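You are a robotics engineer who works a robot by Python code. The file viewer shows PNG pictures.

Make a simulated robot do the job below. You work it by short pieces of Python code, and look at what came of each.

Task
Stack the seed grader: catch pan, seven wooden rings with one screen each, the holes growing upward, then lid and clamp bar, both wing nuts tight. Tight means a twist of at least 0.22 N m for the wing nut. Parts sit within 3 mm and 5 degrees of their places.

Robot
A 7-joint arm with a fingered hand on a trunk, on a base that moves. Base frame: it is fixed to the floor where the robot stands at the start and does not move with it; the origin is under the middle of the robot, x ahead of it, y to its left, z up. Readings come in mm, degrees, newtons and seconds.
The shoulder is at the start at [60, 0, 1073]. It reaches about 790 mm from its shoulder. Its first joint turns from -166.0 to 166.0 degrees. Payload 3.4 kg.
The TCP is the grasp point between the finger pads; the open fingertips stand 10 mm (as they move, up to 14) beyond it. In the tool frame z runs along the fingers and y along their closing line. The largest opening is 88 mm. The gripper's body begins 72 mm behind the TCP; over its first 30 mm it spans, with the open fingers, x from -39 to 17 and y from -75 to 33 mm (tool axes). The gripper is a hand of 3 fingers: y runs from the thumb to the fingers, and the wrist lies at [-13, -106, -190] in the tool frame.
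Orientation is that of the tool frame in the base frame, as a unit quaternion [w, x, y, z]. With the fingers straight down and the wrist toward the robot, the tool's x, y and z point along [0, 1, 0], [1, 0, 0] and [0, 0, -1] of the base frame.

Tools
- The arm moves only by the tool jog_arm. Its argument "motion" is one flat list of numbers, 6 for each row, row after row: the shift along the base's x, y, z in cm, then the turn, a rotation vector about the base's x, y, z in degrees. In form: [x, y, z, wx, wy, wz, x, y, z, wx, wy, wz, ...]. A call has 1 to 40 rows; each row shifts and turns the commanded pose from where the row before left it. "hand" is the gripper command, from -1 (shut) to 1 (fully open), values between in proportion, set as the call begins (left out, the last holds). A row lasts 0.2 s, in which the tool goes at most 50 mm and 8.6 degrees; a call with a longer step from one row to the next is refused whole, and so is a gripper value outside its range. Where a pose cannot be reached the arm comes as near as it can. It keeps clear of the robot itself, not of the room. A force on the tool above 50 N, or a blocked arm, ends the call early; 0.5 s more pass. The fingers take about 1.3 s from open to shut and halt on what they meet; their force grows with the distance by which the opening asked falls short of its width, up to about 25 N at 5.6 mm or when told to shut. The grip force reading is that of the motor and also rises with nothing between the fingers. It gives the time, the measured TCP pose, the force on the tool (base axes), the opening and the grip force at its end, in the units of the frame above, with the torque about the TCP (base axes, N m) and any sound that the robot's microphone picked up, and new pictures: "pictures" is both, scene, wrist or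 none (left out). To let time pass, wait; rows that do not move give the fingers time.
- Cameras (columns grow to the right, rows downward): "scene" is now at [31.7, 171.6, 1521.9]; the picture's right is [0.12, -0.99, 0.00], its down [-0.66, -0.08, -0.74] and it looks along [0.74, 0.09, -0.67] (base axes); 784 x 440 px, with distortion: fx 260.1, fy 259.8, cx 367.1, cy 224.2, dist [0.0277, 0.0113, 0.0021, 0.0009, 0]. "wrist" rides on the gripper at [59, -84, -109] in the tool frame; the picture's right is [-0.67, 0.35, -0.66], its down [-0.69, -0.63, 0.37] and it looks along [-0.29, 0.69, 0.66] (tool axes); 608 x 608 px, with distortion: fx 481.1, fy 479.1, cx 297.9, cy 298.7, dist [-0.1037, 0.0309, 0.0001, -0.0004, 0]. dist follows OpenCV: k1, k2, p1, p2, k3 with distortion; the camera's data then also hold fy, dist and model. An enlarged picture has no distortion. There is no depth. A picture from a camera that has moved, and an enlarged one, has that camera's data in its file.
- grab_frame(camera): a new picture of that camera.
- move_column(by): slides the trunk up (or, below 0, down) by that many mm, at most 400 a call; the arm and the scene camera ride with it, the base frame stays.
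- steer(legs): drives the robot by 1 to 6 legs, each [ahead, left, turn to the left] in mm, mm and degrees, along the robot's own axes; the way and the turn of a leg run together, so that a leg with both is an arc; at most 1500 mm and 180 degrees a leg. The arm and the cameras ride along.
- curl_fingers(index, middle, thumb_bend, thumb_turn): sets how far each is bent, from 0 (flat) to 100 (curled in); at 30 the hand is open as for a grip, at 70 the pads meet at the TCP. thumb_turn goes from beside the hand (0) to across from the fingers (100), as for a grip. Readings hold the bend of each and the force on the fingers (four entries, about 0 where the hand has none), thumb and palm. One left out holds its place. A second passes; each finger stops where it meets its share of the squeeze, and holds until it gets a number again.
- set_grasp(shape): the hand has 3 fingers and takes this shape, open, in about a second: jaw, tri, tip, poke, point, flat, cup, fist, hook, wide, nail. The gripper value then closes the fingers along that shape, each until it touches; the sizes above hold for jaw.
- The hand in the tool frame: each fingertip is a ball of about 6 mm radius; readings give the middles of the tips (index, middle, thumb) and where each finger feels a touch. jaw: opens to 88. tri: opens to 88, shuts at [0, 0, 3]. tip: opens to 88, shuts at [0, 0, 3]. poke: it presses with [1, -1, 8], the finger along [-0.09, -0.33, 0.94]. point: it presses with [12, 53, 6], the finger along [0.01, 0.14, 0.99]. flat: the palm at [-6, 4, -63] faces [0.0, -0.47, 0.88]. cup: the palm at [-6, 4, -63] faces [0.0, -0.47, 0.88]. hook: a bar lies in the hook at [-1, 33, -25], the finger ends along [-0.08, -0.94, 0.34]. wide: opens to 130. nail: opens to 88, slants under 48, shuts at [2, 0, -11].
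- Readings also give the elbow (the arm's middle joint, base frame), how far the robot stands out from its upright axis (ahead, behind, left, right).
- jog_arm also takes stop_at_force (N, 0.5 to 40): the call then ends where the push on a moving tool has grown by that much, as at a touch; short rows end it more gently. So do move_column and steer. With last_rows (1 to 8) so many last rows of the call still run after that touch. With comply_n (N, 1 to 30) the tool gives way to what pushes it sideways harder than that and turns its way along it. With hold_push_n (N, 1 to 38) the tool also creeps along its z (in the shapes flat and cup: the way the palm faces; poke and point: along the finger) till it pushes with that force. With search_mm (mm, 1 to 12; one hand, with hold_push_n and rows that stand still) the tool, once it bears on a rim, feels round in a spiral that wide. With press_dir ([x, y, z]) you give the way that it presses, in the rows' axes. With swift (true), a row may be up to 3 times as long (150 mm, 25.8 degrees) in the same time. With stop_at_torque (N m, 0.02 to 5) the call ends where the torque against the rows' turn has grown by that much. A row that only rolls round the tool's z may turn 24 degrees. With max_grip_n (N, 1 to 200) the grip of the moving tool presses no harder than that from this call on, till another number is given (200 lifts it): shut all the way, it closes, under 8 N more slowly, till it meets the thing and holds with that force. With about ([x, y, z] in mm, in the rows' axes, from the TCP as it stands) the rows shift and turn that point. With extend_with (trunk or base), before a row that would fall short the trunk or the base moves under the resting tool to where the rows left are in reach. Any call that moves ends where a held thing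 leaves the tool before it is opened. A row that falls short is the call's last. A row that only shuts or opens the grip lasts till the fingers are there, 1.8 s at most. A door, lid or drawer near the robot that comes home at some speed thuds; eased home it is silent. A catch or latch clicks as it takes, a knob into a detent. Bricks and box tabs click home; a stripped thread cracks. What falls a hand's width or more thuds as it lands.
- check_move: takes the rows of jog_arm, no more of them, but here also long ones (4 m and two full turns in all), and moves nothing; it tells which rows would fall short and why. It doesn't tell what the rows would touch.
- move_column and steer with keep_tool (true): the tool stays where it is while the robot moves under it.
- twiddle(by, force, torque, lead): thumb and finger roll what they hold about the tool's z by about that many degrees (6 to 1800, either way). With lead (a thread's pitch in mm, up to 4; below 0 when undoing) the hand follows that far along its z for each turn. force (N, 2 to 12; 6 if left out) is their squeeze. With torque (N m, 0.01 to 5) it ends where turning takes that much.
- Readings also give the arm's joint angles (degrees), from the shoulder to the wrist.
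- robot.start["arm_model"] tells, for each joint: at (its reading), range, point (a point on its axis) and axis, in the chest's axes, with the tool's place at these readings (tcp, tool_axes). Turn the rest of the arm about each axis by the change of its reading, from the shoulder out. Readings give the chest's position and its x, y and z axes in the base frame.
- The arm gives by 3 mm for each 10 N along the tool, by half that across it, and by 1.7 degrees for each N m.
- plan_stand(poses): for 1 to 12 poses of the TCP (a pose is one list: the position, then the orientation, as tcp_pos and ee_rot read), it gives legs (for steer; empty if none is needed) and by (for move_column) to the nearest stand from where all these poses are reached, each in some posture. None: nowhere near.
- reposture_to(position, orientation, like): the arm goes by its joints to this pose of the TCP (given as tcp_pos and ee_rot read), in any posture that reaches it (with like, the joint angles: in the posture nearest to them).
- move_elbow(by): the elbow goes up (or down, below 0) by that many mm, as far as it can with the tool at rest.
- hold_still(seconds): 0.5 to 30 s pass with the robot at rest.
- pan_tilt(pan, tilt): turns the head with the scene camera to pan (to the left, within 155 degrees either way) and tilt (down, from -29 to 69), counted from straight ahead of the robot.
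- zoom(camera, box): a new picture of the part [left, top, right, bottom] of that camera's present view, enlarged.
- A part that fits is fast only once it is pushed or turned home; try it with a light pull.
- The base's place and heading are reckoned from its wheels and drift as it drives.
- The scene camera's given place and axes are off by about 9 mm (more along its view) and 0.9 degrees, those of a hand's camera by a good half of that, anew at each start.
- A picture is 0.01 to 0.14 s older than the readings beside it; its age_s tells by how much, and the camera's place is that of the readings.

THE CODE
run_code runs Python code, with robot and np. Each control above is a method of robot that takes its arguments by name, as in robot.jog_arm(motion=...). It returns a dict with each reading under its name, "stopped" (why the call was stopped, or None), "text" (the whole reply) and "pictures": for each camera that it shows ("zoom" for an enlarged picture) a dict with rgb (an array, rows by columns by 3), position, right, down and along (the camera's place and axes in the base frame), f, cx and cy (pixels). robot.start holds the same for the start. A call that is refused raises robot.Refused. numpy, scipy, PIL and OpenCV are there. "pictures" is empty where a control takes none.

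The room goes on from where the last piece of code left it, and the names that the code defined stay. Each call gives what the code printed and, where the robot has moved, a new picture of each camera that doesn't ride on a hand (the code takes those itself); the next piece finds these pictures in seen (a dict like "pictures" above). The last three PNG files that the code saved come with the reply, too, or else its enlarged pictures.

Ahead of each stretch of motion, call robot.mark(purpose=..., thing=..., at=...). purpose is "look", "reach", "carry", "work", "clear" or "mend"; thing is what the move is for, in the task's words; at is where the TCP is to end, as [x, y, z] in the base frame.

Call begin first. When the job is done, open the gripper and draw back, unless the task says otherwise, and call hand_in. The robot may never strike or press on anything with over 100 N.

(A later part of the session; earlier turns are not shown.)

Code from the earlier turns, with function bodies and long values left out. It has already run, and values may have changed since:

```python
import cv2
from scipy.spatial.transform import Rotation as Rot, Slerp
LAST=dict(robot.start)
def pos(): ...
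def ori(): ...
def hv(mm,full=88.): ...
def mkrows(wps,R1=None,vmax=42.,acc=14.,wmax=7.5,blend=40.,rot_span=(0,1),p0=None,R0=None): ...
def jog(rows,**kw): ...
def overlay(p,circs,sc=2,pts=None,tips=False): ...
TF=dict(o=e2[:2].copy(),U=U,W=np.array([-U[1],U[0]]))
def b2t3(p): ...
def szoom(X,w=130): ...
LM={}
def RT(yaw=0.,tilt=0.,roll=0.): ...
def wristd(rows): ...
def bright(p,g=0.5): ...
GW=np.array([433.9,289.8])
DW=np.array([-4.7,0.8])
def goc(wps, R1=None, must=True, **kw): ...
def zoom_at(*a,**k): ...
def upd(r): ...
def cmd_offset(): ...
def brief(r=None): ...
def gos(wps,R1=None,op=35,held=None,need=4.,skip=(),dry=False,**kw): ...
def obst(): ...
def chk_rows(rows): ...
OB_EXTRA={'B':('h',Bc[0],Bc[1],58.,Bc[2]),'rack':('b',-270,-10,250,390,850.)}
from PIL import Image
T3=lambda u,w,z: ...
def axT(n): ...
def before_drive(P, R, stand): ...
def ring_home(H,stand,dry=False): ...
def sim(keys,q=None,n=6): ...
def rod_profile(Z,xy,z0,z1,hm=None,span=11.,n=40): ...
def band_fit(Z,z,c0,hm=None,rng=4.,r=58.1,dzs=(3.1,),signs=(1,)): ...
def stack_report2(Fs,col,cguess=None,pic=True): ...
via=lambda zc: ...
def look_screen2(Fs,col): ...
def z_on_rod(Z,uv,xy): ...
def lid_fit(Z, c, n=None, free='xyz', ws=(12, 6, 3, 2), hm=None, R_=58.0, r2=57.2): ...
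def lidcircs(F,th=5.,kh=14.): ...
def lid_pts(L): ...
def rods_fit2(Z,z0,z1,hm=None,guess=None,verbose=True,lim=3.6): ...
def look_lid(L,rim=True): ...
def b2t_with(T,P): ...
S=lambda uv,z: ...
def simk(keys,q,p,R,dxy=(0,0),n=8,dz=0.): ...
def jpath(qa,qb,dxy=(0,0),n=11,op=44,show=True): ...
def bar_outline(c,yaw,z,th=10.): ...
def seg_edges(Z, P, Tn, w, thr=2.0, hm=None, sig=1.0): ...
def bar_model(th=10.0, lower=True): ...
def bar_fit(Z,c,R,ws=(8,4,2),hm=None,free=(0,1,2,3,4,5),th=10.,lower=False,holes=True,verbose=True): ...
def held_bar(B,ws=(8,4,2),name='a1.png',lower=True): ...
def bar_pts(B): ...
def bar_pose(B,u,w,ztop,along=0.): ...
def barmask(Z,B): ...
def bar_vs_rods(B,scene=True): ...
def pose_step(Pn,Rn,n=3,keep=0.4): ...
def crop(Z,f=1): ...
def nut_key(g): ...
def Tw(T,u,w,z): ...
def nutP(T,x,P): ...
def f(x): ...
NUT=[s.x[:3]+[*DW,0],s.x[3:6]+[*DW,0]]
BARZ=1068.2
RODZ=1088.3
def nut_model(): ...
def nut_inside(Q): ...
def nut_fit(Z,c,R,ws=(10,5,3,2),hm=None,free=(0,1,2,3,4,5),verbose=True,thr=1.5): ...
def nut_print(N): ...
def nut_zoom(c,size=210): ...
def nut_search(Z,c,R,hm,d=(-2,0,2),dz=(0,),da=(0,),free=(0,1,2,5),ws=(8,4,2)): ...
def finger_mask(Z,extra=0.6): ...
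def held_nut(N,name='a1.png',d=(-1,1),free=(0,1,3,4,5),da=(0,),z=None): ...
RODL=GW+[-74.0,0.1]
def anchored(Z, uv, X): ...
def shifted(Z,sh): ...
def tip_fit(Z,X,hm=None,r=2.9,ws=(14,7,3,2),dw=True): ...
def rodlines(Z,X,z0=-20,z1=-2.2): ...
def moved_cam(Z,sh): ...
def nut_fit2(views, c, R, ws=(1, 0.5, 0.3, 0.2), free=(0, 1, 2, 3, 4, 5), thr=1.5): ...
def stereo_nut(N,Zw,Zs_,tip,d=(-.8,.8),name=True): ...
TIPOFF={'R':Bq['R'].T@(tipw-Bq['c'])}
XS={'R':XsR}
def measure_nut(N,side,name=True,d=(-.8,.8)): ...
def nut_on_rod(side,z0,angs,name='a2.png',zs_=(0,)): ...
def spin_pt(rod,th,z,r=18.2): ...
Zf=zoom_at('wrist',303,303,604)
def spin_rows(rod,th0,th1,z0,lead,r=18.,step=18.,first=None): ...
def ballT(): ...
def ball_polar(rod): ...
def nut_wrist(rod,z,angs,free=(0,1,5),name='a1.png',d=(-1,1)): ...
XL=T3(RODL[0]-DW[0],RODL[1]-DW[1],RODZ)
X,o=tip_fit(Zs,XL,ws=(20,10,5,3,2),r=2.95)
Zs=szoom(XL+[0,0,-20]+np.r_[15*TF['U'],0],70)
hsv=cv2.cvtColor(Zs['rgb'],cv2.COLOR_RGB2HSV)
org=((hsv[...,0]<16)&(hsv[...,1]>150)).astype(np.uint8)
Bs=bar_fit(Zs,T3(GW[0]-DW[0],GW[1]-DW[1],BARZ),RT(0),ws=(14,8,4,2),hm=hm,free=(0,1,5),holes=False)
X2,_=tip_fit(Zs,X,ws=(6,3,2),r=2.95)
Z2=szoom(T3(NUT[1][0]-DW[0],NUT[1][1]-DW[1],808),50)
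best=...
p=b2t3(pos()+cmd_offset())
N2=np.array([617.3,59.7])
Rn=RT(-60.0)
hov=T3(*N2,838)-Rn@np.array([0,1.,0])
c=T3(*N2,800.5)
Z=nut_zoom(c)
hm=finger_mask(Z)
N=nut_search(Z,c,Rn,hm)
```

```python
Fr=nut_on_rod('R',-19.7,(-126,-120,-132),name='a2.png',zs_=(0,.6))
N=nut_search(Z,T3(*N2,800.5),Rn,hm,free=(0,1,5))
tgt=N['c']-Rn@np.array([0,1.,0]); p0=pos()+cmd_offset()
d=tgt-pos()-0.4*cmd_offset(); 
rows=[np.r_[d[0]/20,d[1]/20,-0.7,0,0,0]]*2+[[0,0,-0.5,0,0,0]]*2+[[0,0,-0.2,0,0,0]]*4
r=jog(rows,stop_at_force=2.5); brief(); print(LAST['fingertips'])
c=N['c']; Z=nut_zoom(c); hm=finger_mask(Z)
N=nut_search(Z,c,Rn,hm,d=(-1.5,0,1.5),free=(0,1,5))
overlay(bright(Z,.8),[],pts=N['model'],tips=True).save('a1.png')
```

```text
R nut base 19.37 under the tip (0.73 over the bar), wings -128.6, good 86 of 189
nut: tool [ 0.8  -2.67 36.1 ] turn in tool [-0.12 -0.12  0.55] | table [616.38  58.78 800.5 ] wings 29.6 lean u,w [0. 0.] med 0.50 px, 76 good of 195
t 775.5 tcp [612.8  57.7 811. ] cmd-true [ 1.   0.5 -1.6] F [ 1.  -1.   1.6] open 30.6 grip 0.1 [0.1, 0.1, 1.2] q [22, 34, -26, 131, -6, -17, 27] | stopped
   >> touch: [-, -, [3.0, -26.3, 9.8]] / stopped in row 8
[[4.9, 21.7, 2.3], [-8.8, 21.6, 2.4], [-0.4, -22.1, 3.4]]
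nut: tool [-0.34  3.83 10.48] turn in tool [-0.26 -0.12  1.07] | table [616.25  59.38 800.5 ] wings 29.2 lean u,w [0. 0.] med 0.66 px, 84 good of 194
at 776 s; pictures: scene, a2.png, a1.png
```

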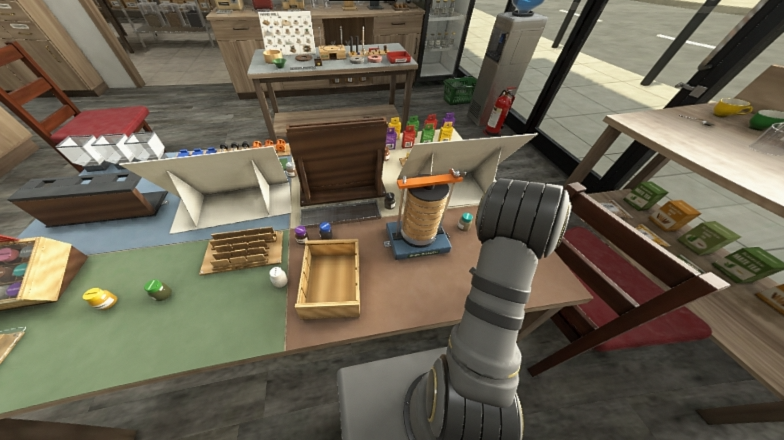

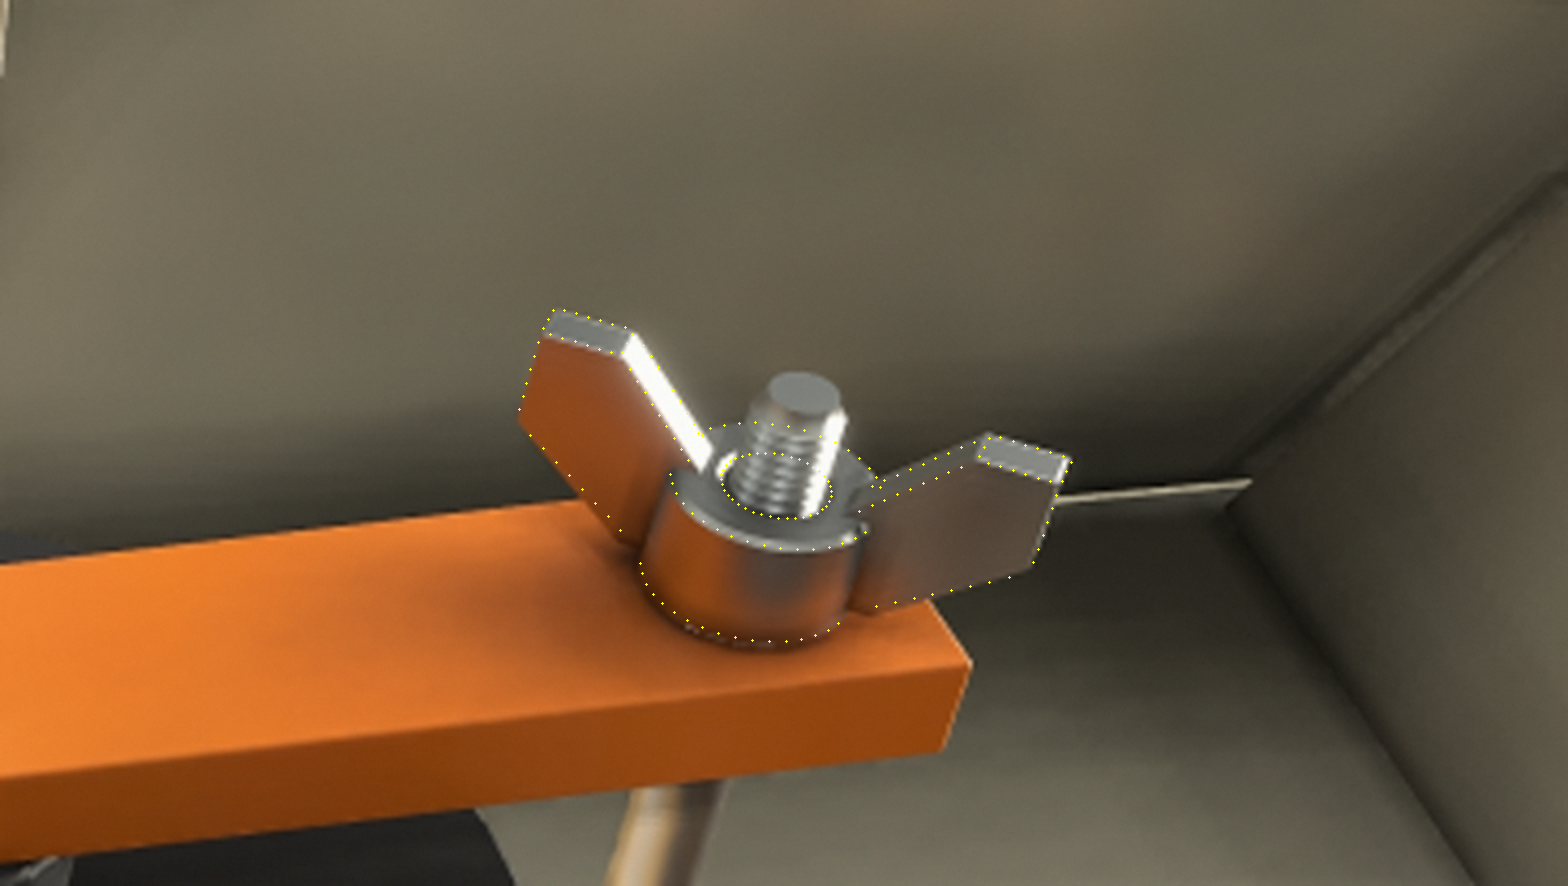

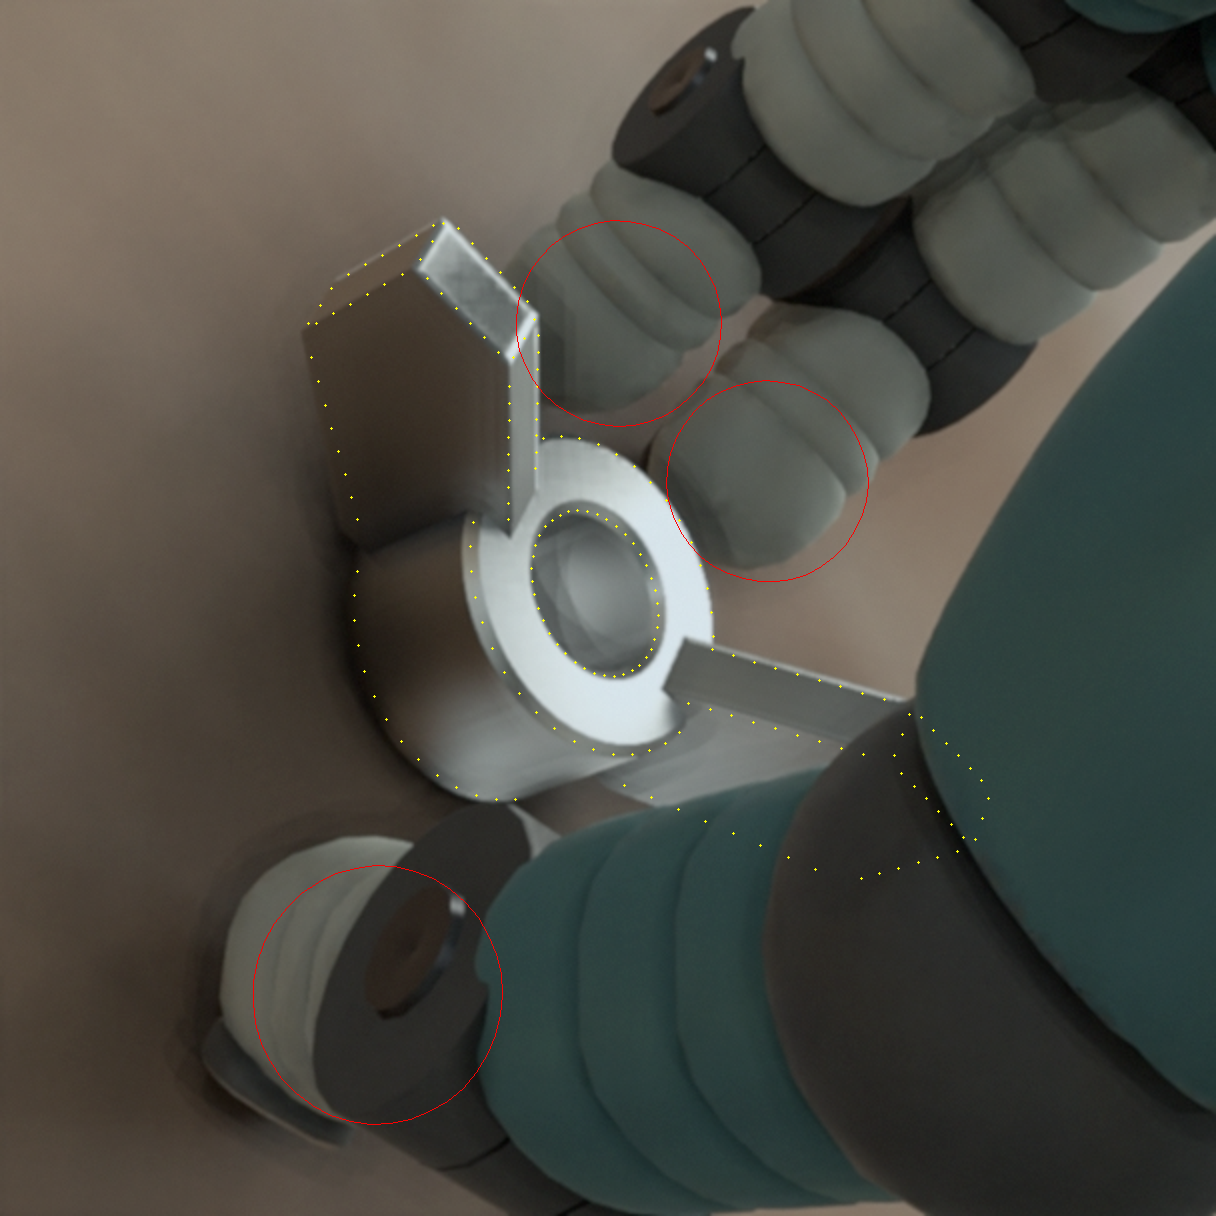

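```python
d=ori()@np.array([0,1.5,0])+[0,0,1.3]
r=jog([np.r_[d/10,0,0,0]]+[[0]*6]*4,hand=-1,max_grip_n=9); brief(); print(LAST['fingertips'])
N=held_nut(N,z=10.6,d=(-2,0,2))
```

```text
t 777.0 tcp [617.2  59.9 811.6] cmd-true [-2.1 -0.8 -0.8] F [ 0.2 -0.2 -0.4] open 13.6 grip 6.9 [3.6, 1.9, 5.4] q [23, 34, -25, 130, -6, -17, 27] 
   >> mean force: [0.1, -0.07, 0.22] / touch: [[2.9, 7.6, 2.9], [-6.8, 7.6, 3.3], [0.3, -8.2, 2.1]]
[[6.1, 11.0, 2.5], [-9.1, 11.1, 3.1], [0.1, -13.0, 1.6]]
nut: tool [-0.82  1.03 10.6 ] turn in tool [-0.26 -0.44  1.4 ] | table [618.49  59.7  800.97] wings 28.8 lean u,w [-0.32  0.17] med 0.41 px, 56 good of 195
at 777 s; pictures: scene, a1.png
```

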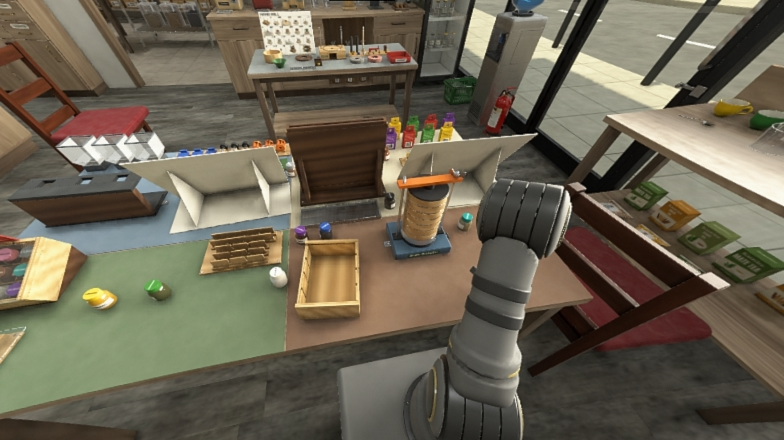

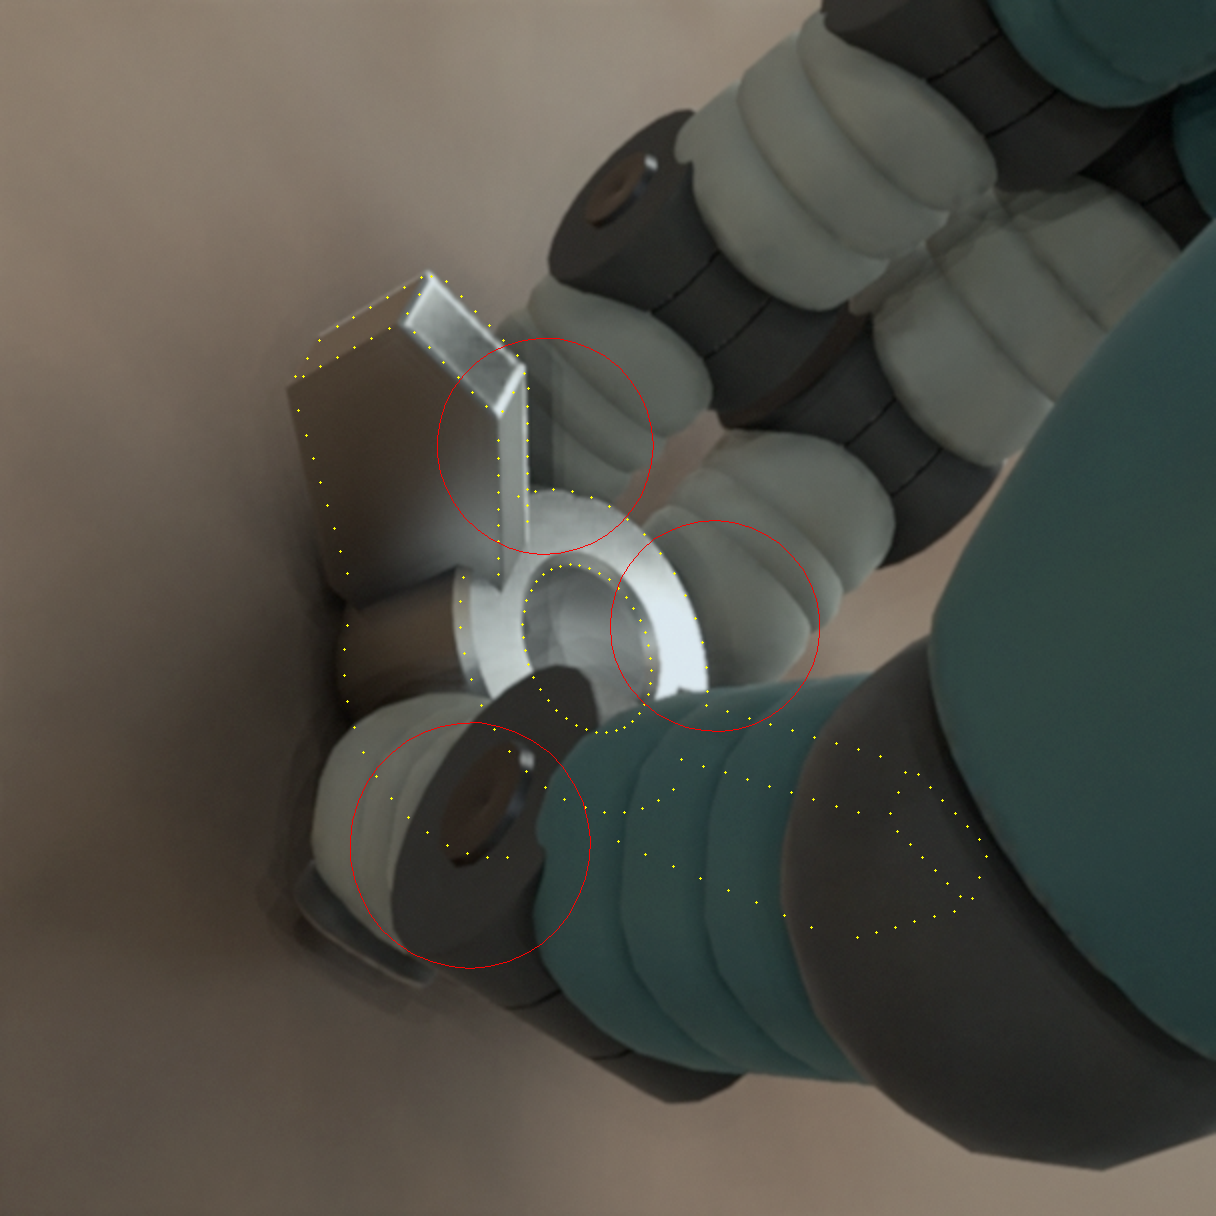

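```python
held=np.array([[x,1,z] for x in (-22,0,22) for z in (10.7,-8)],float)
for yaw in (40,50,60,70,80):
    R1=RT(yaw); tcp=T3(*RODL,RODZ+11)-R1@N['tool']
    rows=mkrows([T3(610,65,900),T3(480,150,1150),tcp+[0,0,35],tcp],R1,p0=pos()+cmd_offset(),blend=[40,100,20],rot_span=(0.15,0.9))
    t=chk_rows(rows).split('\n')[0]; wd=wristd(rows)
    r2=np.r_[rows,[[0,0,-2.5,0,0,0]],[[0,0,0,0,0,-20]]*8]
    print(yaw,len(rows),t[:100],wd.min(),wd.max(),'|',chk_rows(r2).split('\n')[0][:100],wristd(r2)[-9:])
```

```text
40 21 every row is in reach 293.0 503.0 | every row is in reach [481. 455. 439. 437. 450. 474. 506. 540. 573.]
50 23 every row is in reach 293.0 518.0 | every row is in reach [497. 467. 445. 436. 442. 461. 489. 523. 557.]
60 24 every row is in reach 293.0 534.0 | every row is in reach [514. 481. 455. 439. 437. 450. 474. 506. 540.]
70 26 every row is in reach 293.0 550.0 | every row is in reach [531. 497. 467. 446. 437. 442. 461. 489. 523.]
80 28 every row is in reach 293.0 568.0 | every row is in reach [549. 514. 482. 455. 439. 438. 450. 474. 506.]
at 777 s; pictures: scene
```

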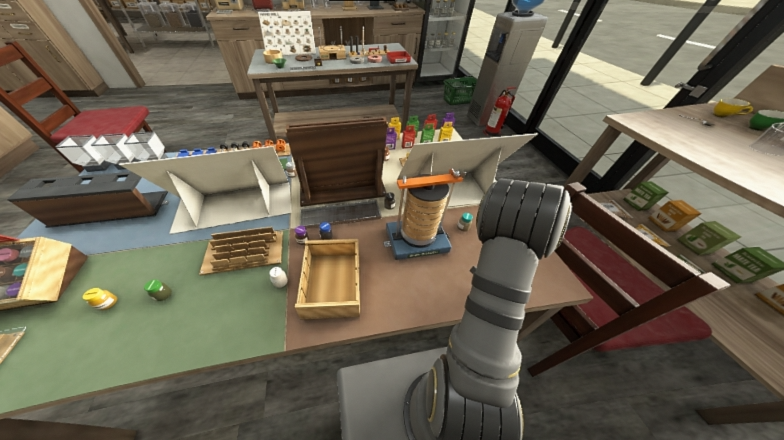

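```python
R1=RT(65); tcp=T3(*RODL,RODZ+12)-R1@N['tool']
robot.mark(purpose='carry',thing='second wing nut',at=[float(x) for x in tcp-[0,0,27]])
p=b2t3(pos()+cmd_offset())
gos([T3(p[0],p[1],880),T3(480,150,1150),tcp+[0,0,35],tcp],R1,op=18,held=held,need=3,blend=[40,100,20],rot_span=(0.15,0.9),acc=10,post=1); brief(); print(LAST['fingertips'])
N=held_nut(N,z=10.7,name='a2.png')
Zf=zoom_at('wrist',303,303,604); Image.fromarray(Zf['rgb']).save('a3.png')
Zs=szoom(XS['L']+[0,0,5],50); Image.fromarray(Zs['rgb']).save('a1.png')
```

```text
clearance (26 rows): table -1.2 (row 0, pt 16), rodL 11.2 (row 25, pt 45)
Traceback (most recent call last):
  File "code369", line 4, in <module>
    gos([T3(p[0],p[1],880),T3(480,150,1150),tcp+[0,0,35],tcp],R1,op=18,held=held,need=3,blend=[40,100,20],rot_span=(0.15,0.9),acc=10,post=1); brief(); print(LAST['fingertips'])
    ~~~^^^^^^^^^^^^^^^^^^^^^^^^^^^^^^^^^^^^^^^^^^^^^^^^^^^^^^^^^^^^^^^^^^^^^^^^^^^^^^^^^^^^^^^^^^^^^^^^^^^^^^^^^^^^^^^^^^^^^^^^^^^^^^^^^^^^^
  File "code96", line 52, in gos
    assert c>need,'too close'
           ^^^^^^
AssertionError: too close
at 777 s; pictures: scene
```

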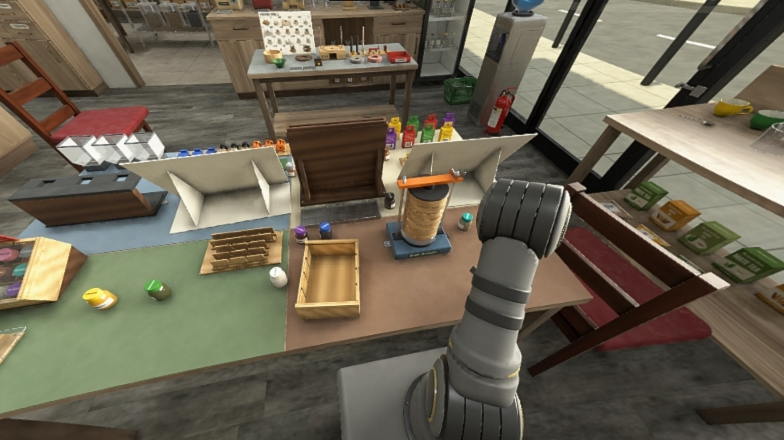

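```python
gos([T3(p[0],p[1],880),T3(480,150,1150),tcp+[0,0,35],tcp],R1,op=18,held=held,need=3,skip=('table',),blend=[40,100,20],rot_span=(0.15,0.9),acc=10,post=1); brief(); print(LAST['fingertips'])
N=held_nut(N,z=10.7,name='a2.png')
Zf=zoom_at('wrist',303,303,604); Image.fromarray(Zf['rgb']).save('a3.png')
Zs=szoom(XS['L']+[0,0,5],50); Image.fromarray(Zs['rgb']).save('a1.png')
```

```text
clearance (26 rows): rodL 11.2 (row 25, pt 45)
t 782.8 tcp [ 361.   288.2 1110.2] cmd-true [-0.4  0.2  0.5] F [-0.4  0.6  0.4] open 12.1 grip 8.7 [5.0, 3.9, 7.5] q [29, 34, 18, 60, 27, 81, -81] 
   >> touch: [[2.7, 8.2, 2.8], [-7.3, 8.6, 3.1], [0.1, -8.3, 2.0]]
[[5.4, 11.3, 3.4], [-9.1, 11.1, 3.1], [0.1, -13.0, 1.6]]
nut: tool [-0.98  0.52 10.7 ] turn in tool [-1.42 -1.36  1.82] | table [ 360.96  289.33 1099.54] wings 152.9 lean u,w [ 0.75 -1.82] med 0.62 px, 58 good of 196
at 783 s; pictures: scene, a2.png, a3.png, a1.png
```

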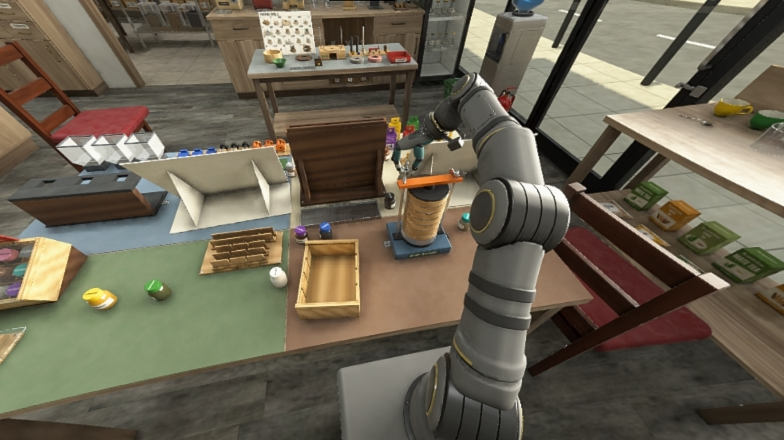

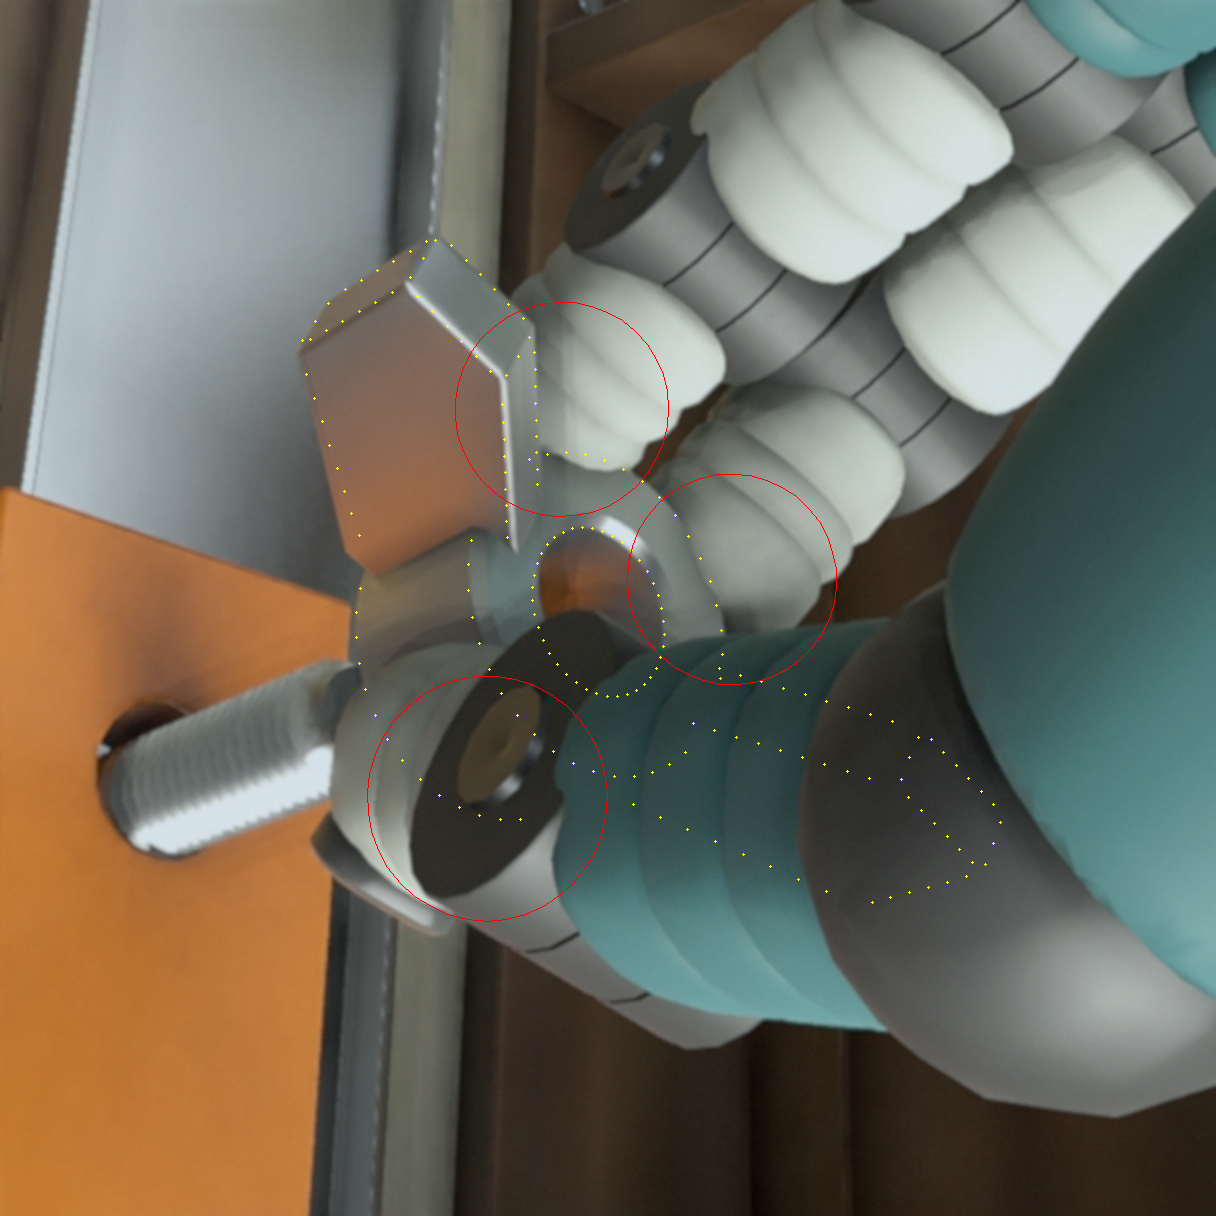

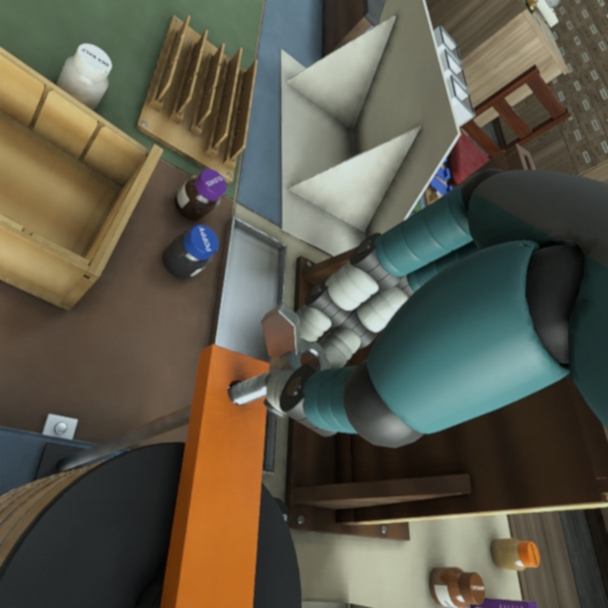

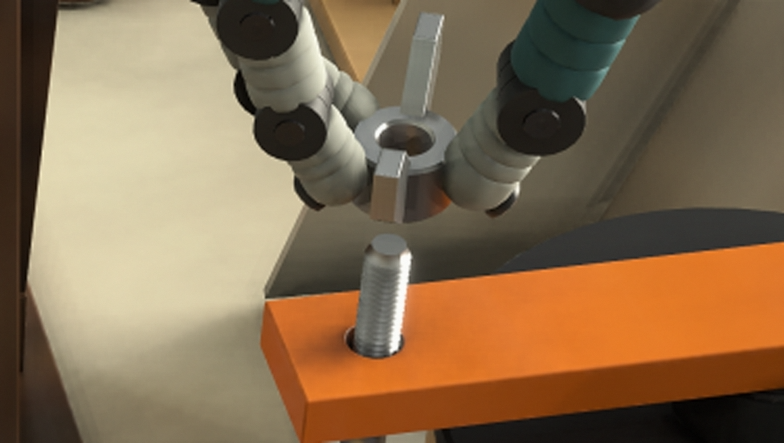

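```python
Zs=szoom(XS['L']+[0,0,5],40); X,_=tip_fit(Zs,XS['L'],ws=(20,10,5,3,2),r=2.95); print(b2t3(X),b2t3(XS['L'])); XS['L']=X
F=measure_nut(N,'L'); print('tip',b2t3(F['tip']))
Zw=nut_zoom(pos()+ori()@N['tool']+[0,0,-25],200)
tp=F['tip']; overlay(Zw,[(tp,2.95),(tp-[0,0,2],4.),(tp-[0,0,10],4.),(tp-[0,0,20.1],4.)]).save('a2.png')
```

```text
[ 364.84  289.24 1088.3 ] [ 364.81  289.18 1088.3 ]
bar [ 434.34  289.77 1067.38] inl 1.00 N 47
nut base off the tip [ 0.12 -0.83 11.97] lean u,w [-1.2 -0.9] wings 154.6 | tool [-0.9   0.26 10.79] [ 0.8 -1.4  0.1] med 0.07 mm, good 155
tip [ 361.04  289.97 1087.48]
at 783 s; pictures: a1.png, a2.png
```

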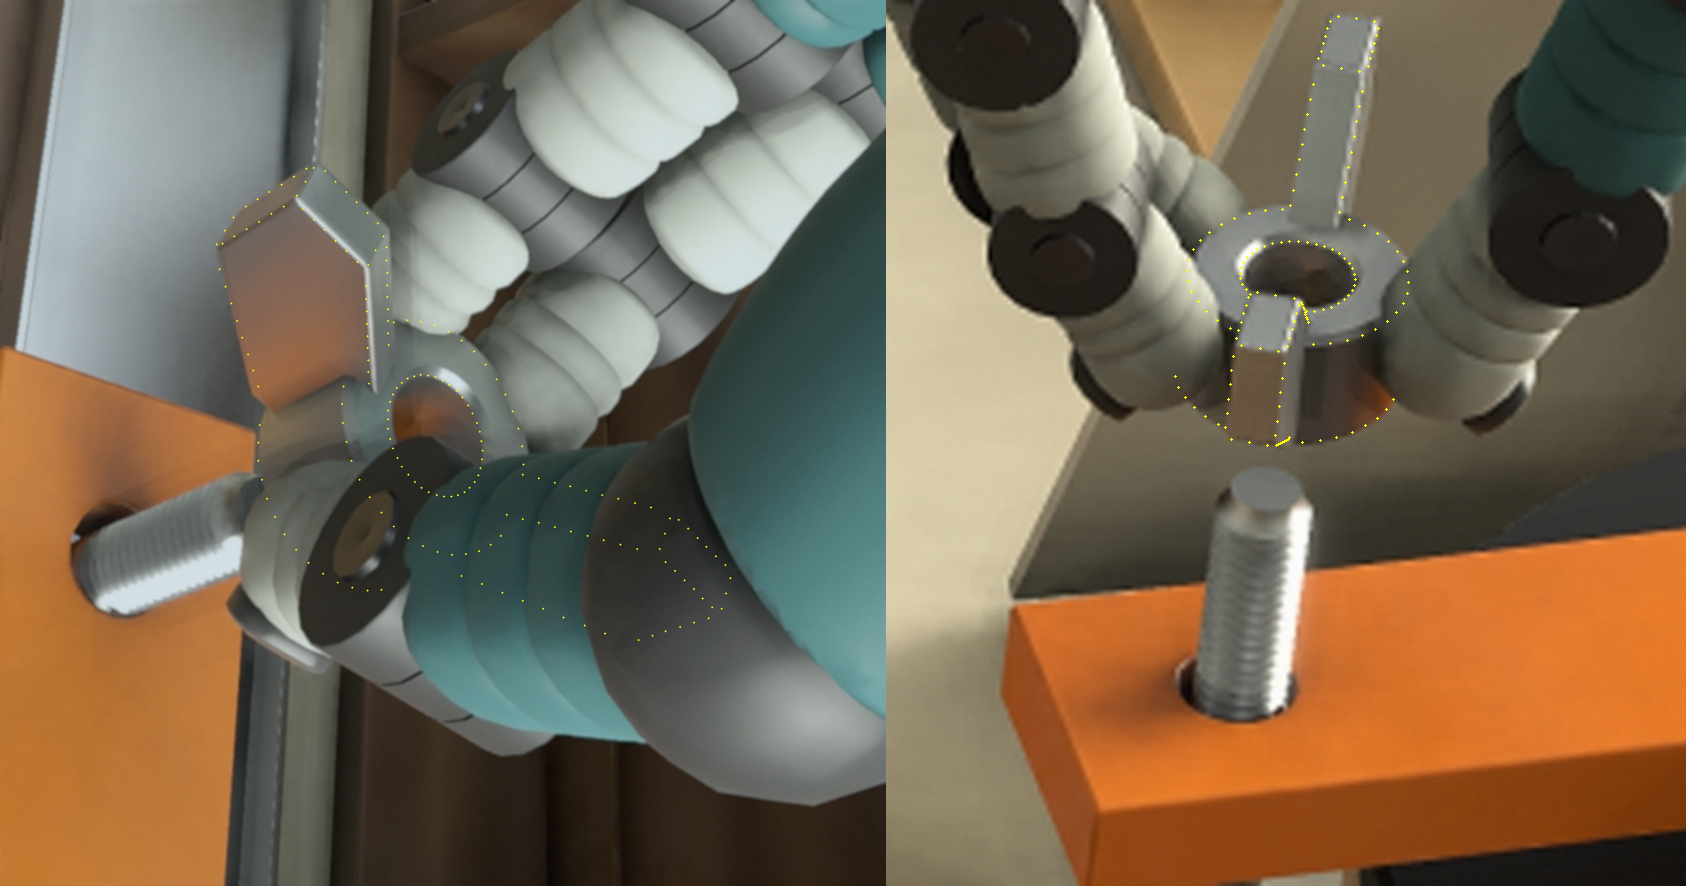

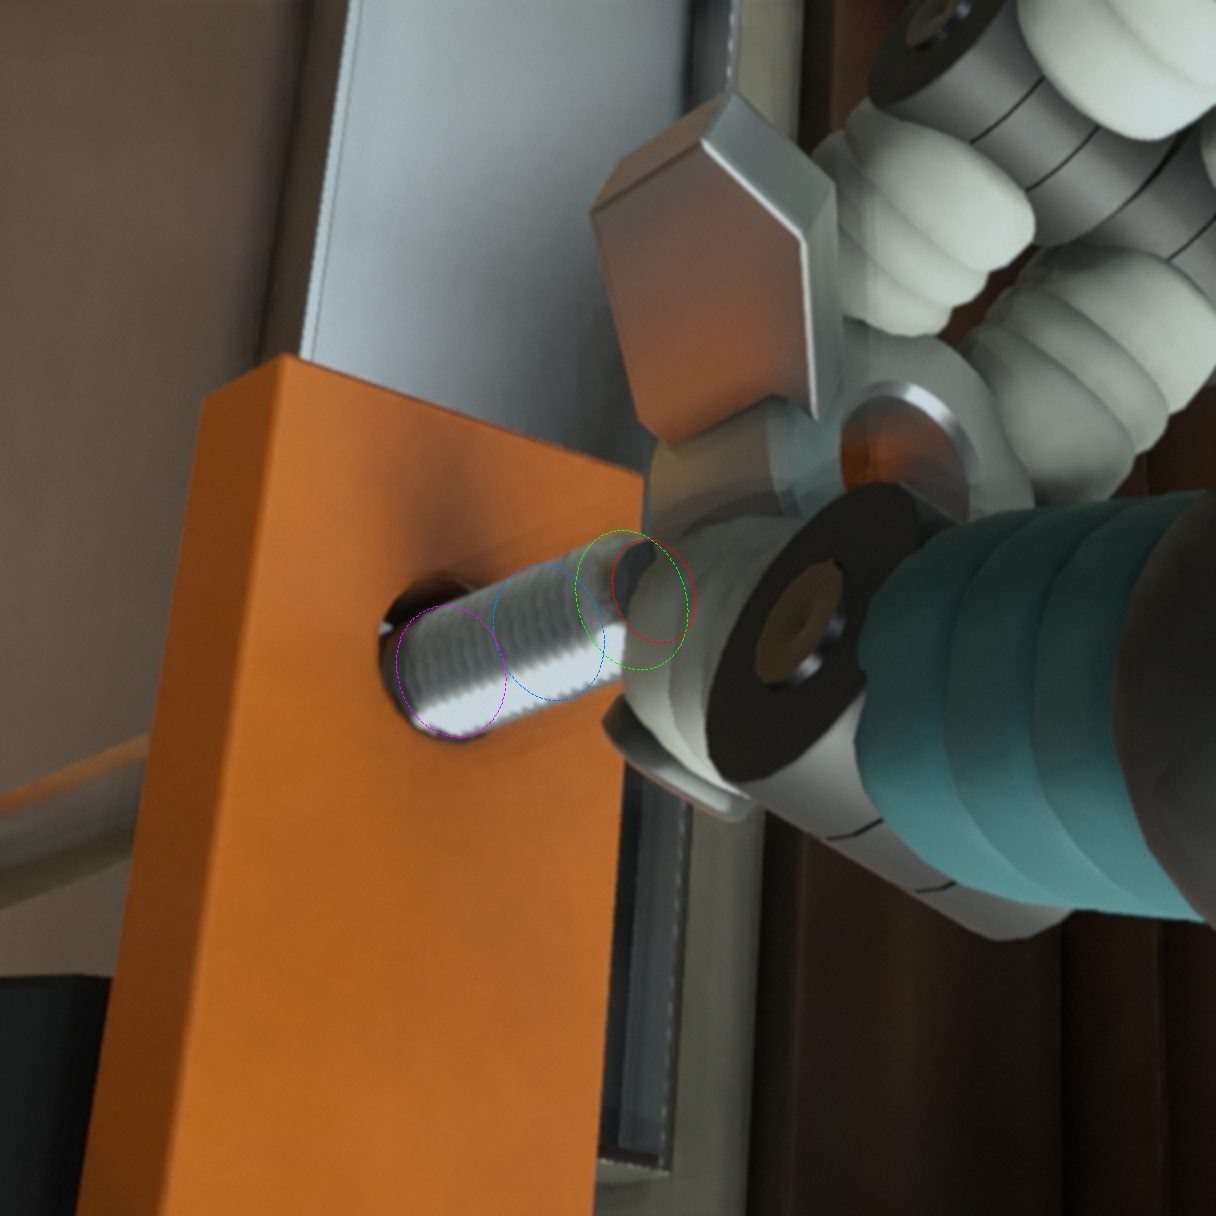

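```python
U3=np.r_[TF['U'],0]; W3=np.r_[TF['W'],0]
rv=0.8*(1.2*W3-0.9*U3); Rd=Rot.from_rotvec(rv,degrees=True).as_matrix()
arm=pos()-F['c']; d=-(F['off'][0]*U3+F['off'][1]*W3)+(Rd@arm-arm)-0.5*cmd_offset()*[1,1,0]; d[2]=0
rows=[np.r_[d/20+[0,0,-0.4],rv/2]]*2+[[0,0,-0.2,0,0,0]]*11
r=jog(rows,stop_at_force=2.5); brief(); print(LAST['fingertips'],LAST['torque'])
N['tool']=F['tool']; N['Rt']=F['Rt']
F=measure_nut(N,'L')
```

```text
t 786.2 tcp [ 360.6  289.5 1082.8] cmd-true [ 0.2 -0.1  0.2] F [0.3 0.2 1.9] open 12.2 grip 9.4 [6.3, 3.2, 8.2] q [29, 34, 18, 64, 27, 78, -84] | stopped
   >> touch: [[1.8, 7.5, 2.9], [-6.3, 7.6, 3.5], [0.0, -8.9, 2.6]] / stopped in row 13
[[4.4, 10.0, 2.7], [-9.1, 11.1, 3.1], [0.1, -13.0, 1.6]] [0.01, -0.01, 0.01]
bar [ 434.79  290.22 1067.74] inl 1.00 N 32
nut base off the tip [ -0.17   0.1  -14.91] lean u,w [ 0.9 -0.2] wings 154.0 | tool [-1.3  -0.32  9.81] [-0.5 -0.6  0.8] med 0.05 mm, good 134
at 786 s; pictures: scene, a1.png
```

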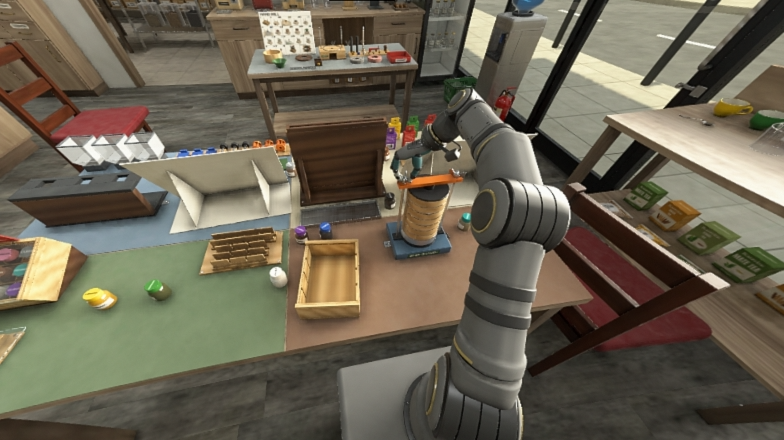

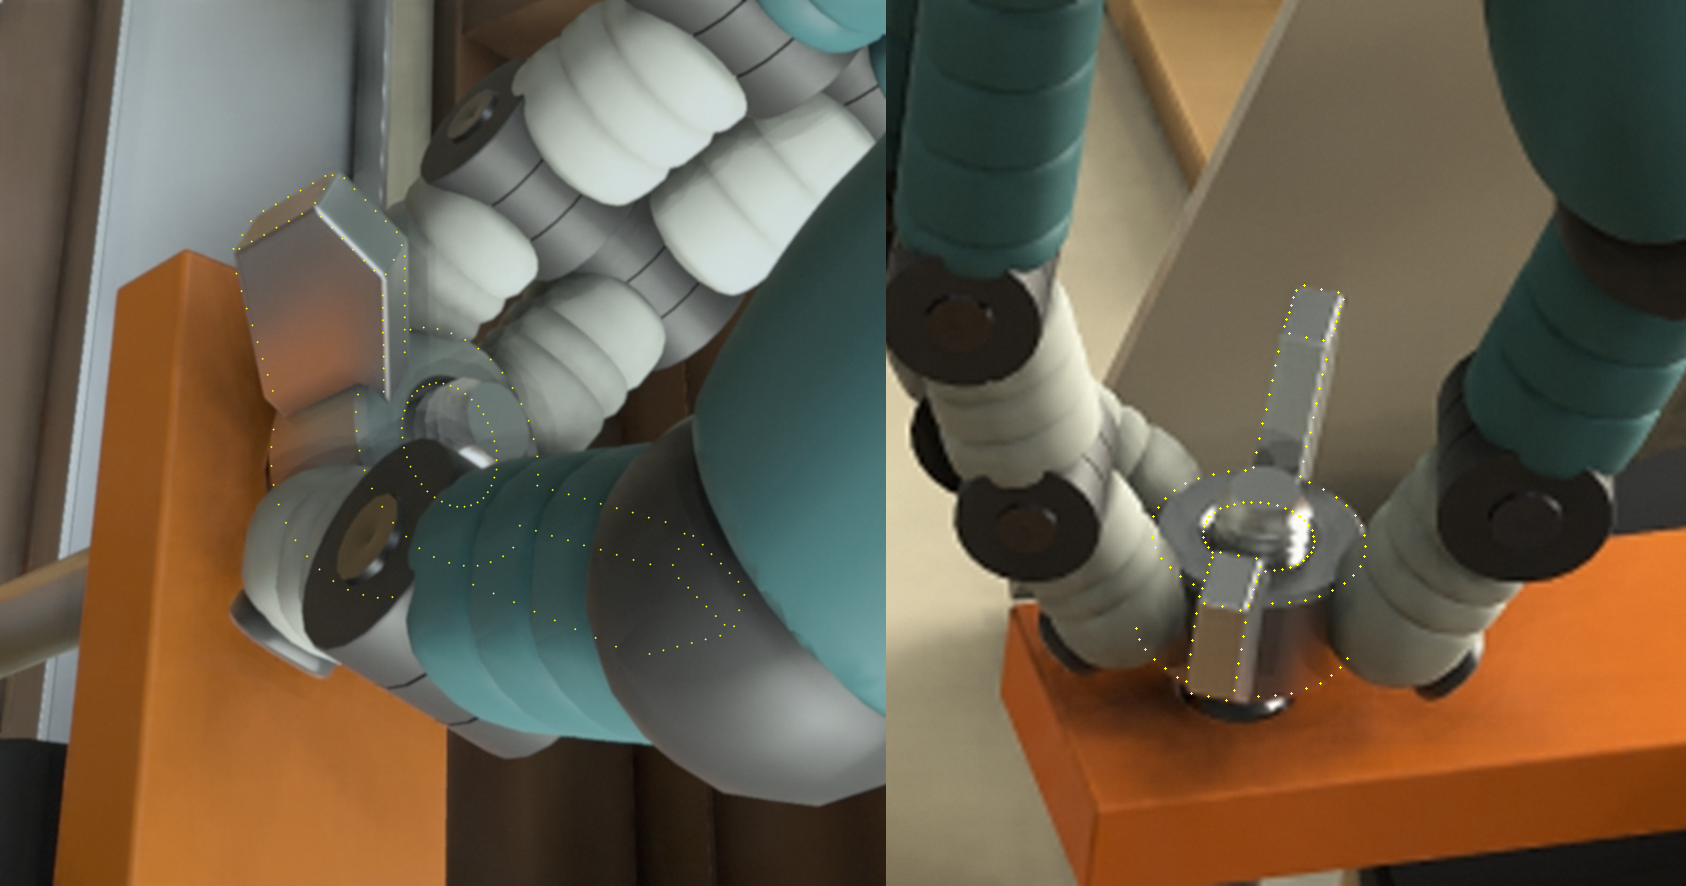

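```python
ab=F['c']-pos(); ab[2]=0
robot.mark(purpose='work',thing='second wing nut',at=[float(x) for x in pos()])
rows=[[0,0,0,0,0,-4]]+[[0,0,0,0,0,-8]]*18+[[0,0,0,0,0,-4]]
r=jog(rows,about=[float(x) for x in ab],hold_push_n=2,stop_at_torque=0.15); brief(); print(LAST['fingertips'],LAST['torque'])
N['tool']=F['tool']; N['Rt']=F['Rt']
N=held_nut(N,z=9.8,da=(0,-10),name='a1.png',free=(0,1,5))
Zs=szoom(XS['L']+[0,0,5],50); Image.fromarray(Zs['rgb']).save('a2.png')
```

```text
t 790.7 tcp [ 361.2  291.4 1081.2] cmd-true [ 0.8 -1.1 -0.4] F [-1.   5.   1.7] open 12.1 grip 9.2 [6.5, 2.6, 8.1] q [-16, 32, -14, 67, -31, 83, 96] 
   >> touch: [[4.2, 8.3, 2.4], [-5.9, 8.1, 2.1], [-1.0, -8.6, 2.1]]
[[6.1, 10.4, 3.2], [-9.1, 11.1, 3.1], [1.2, -13.1, 1.8]] [-0.01, 0.08, 0.0]
nut: tool [-1.02  0.78  9.83] turn in tool [ -0.41  -0.67 -12.72] | table [ 362.17  290.6  1071.34] wings 15.4 lean u,w [-1.55 -0.59] med 0.52 px, 46 good of 192
at 791 s; pictures: scene, a1.png, a2.png
```

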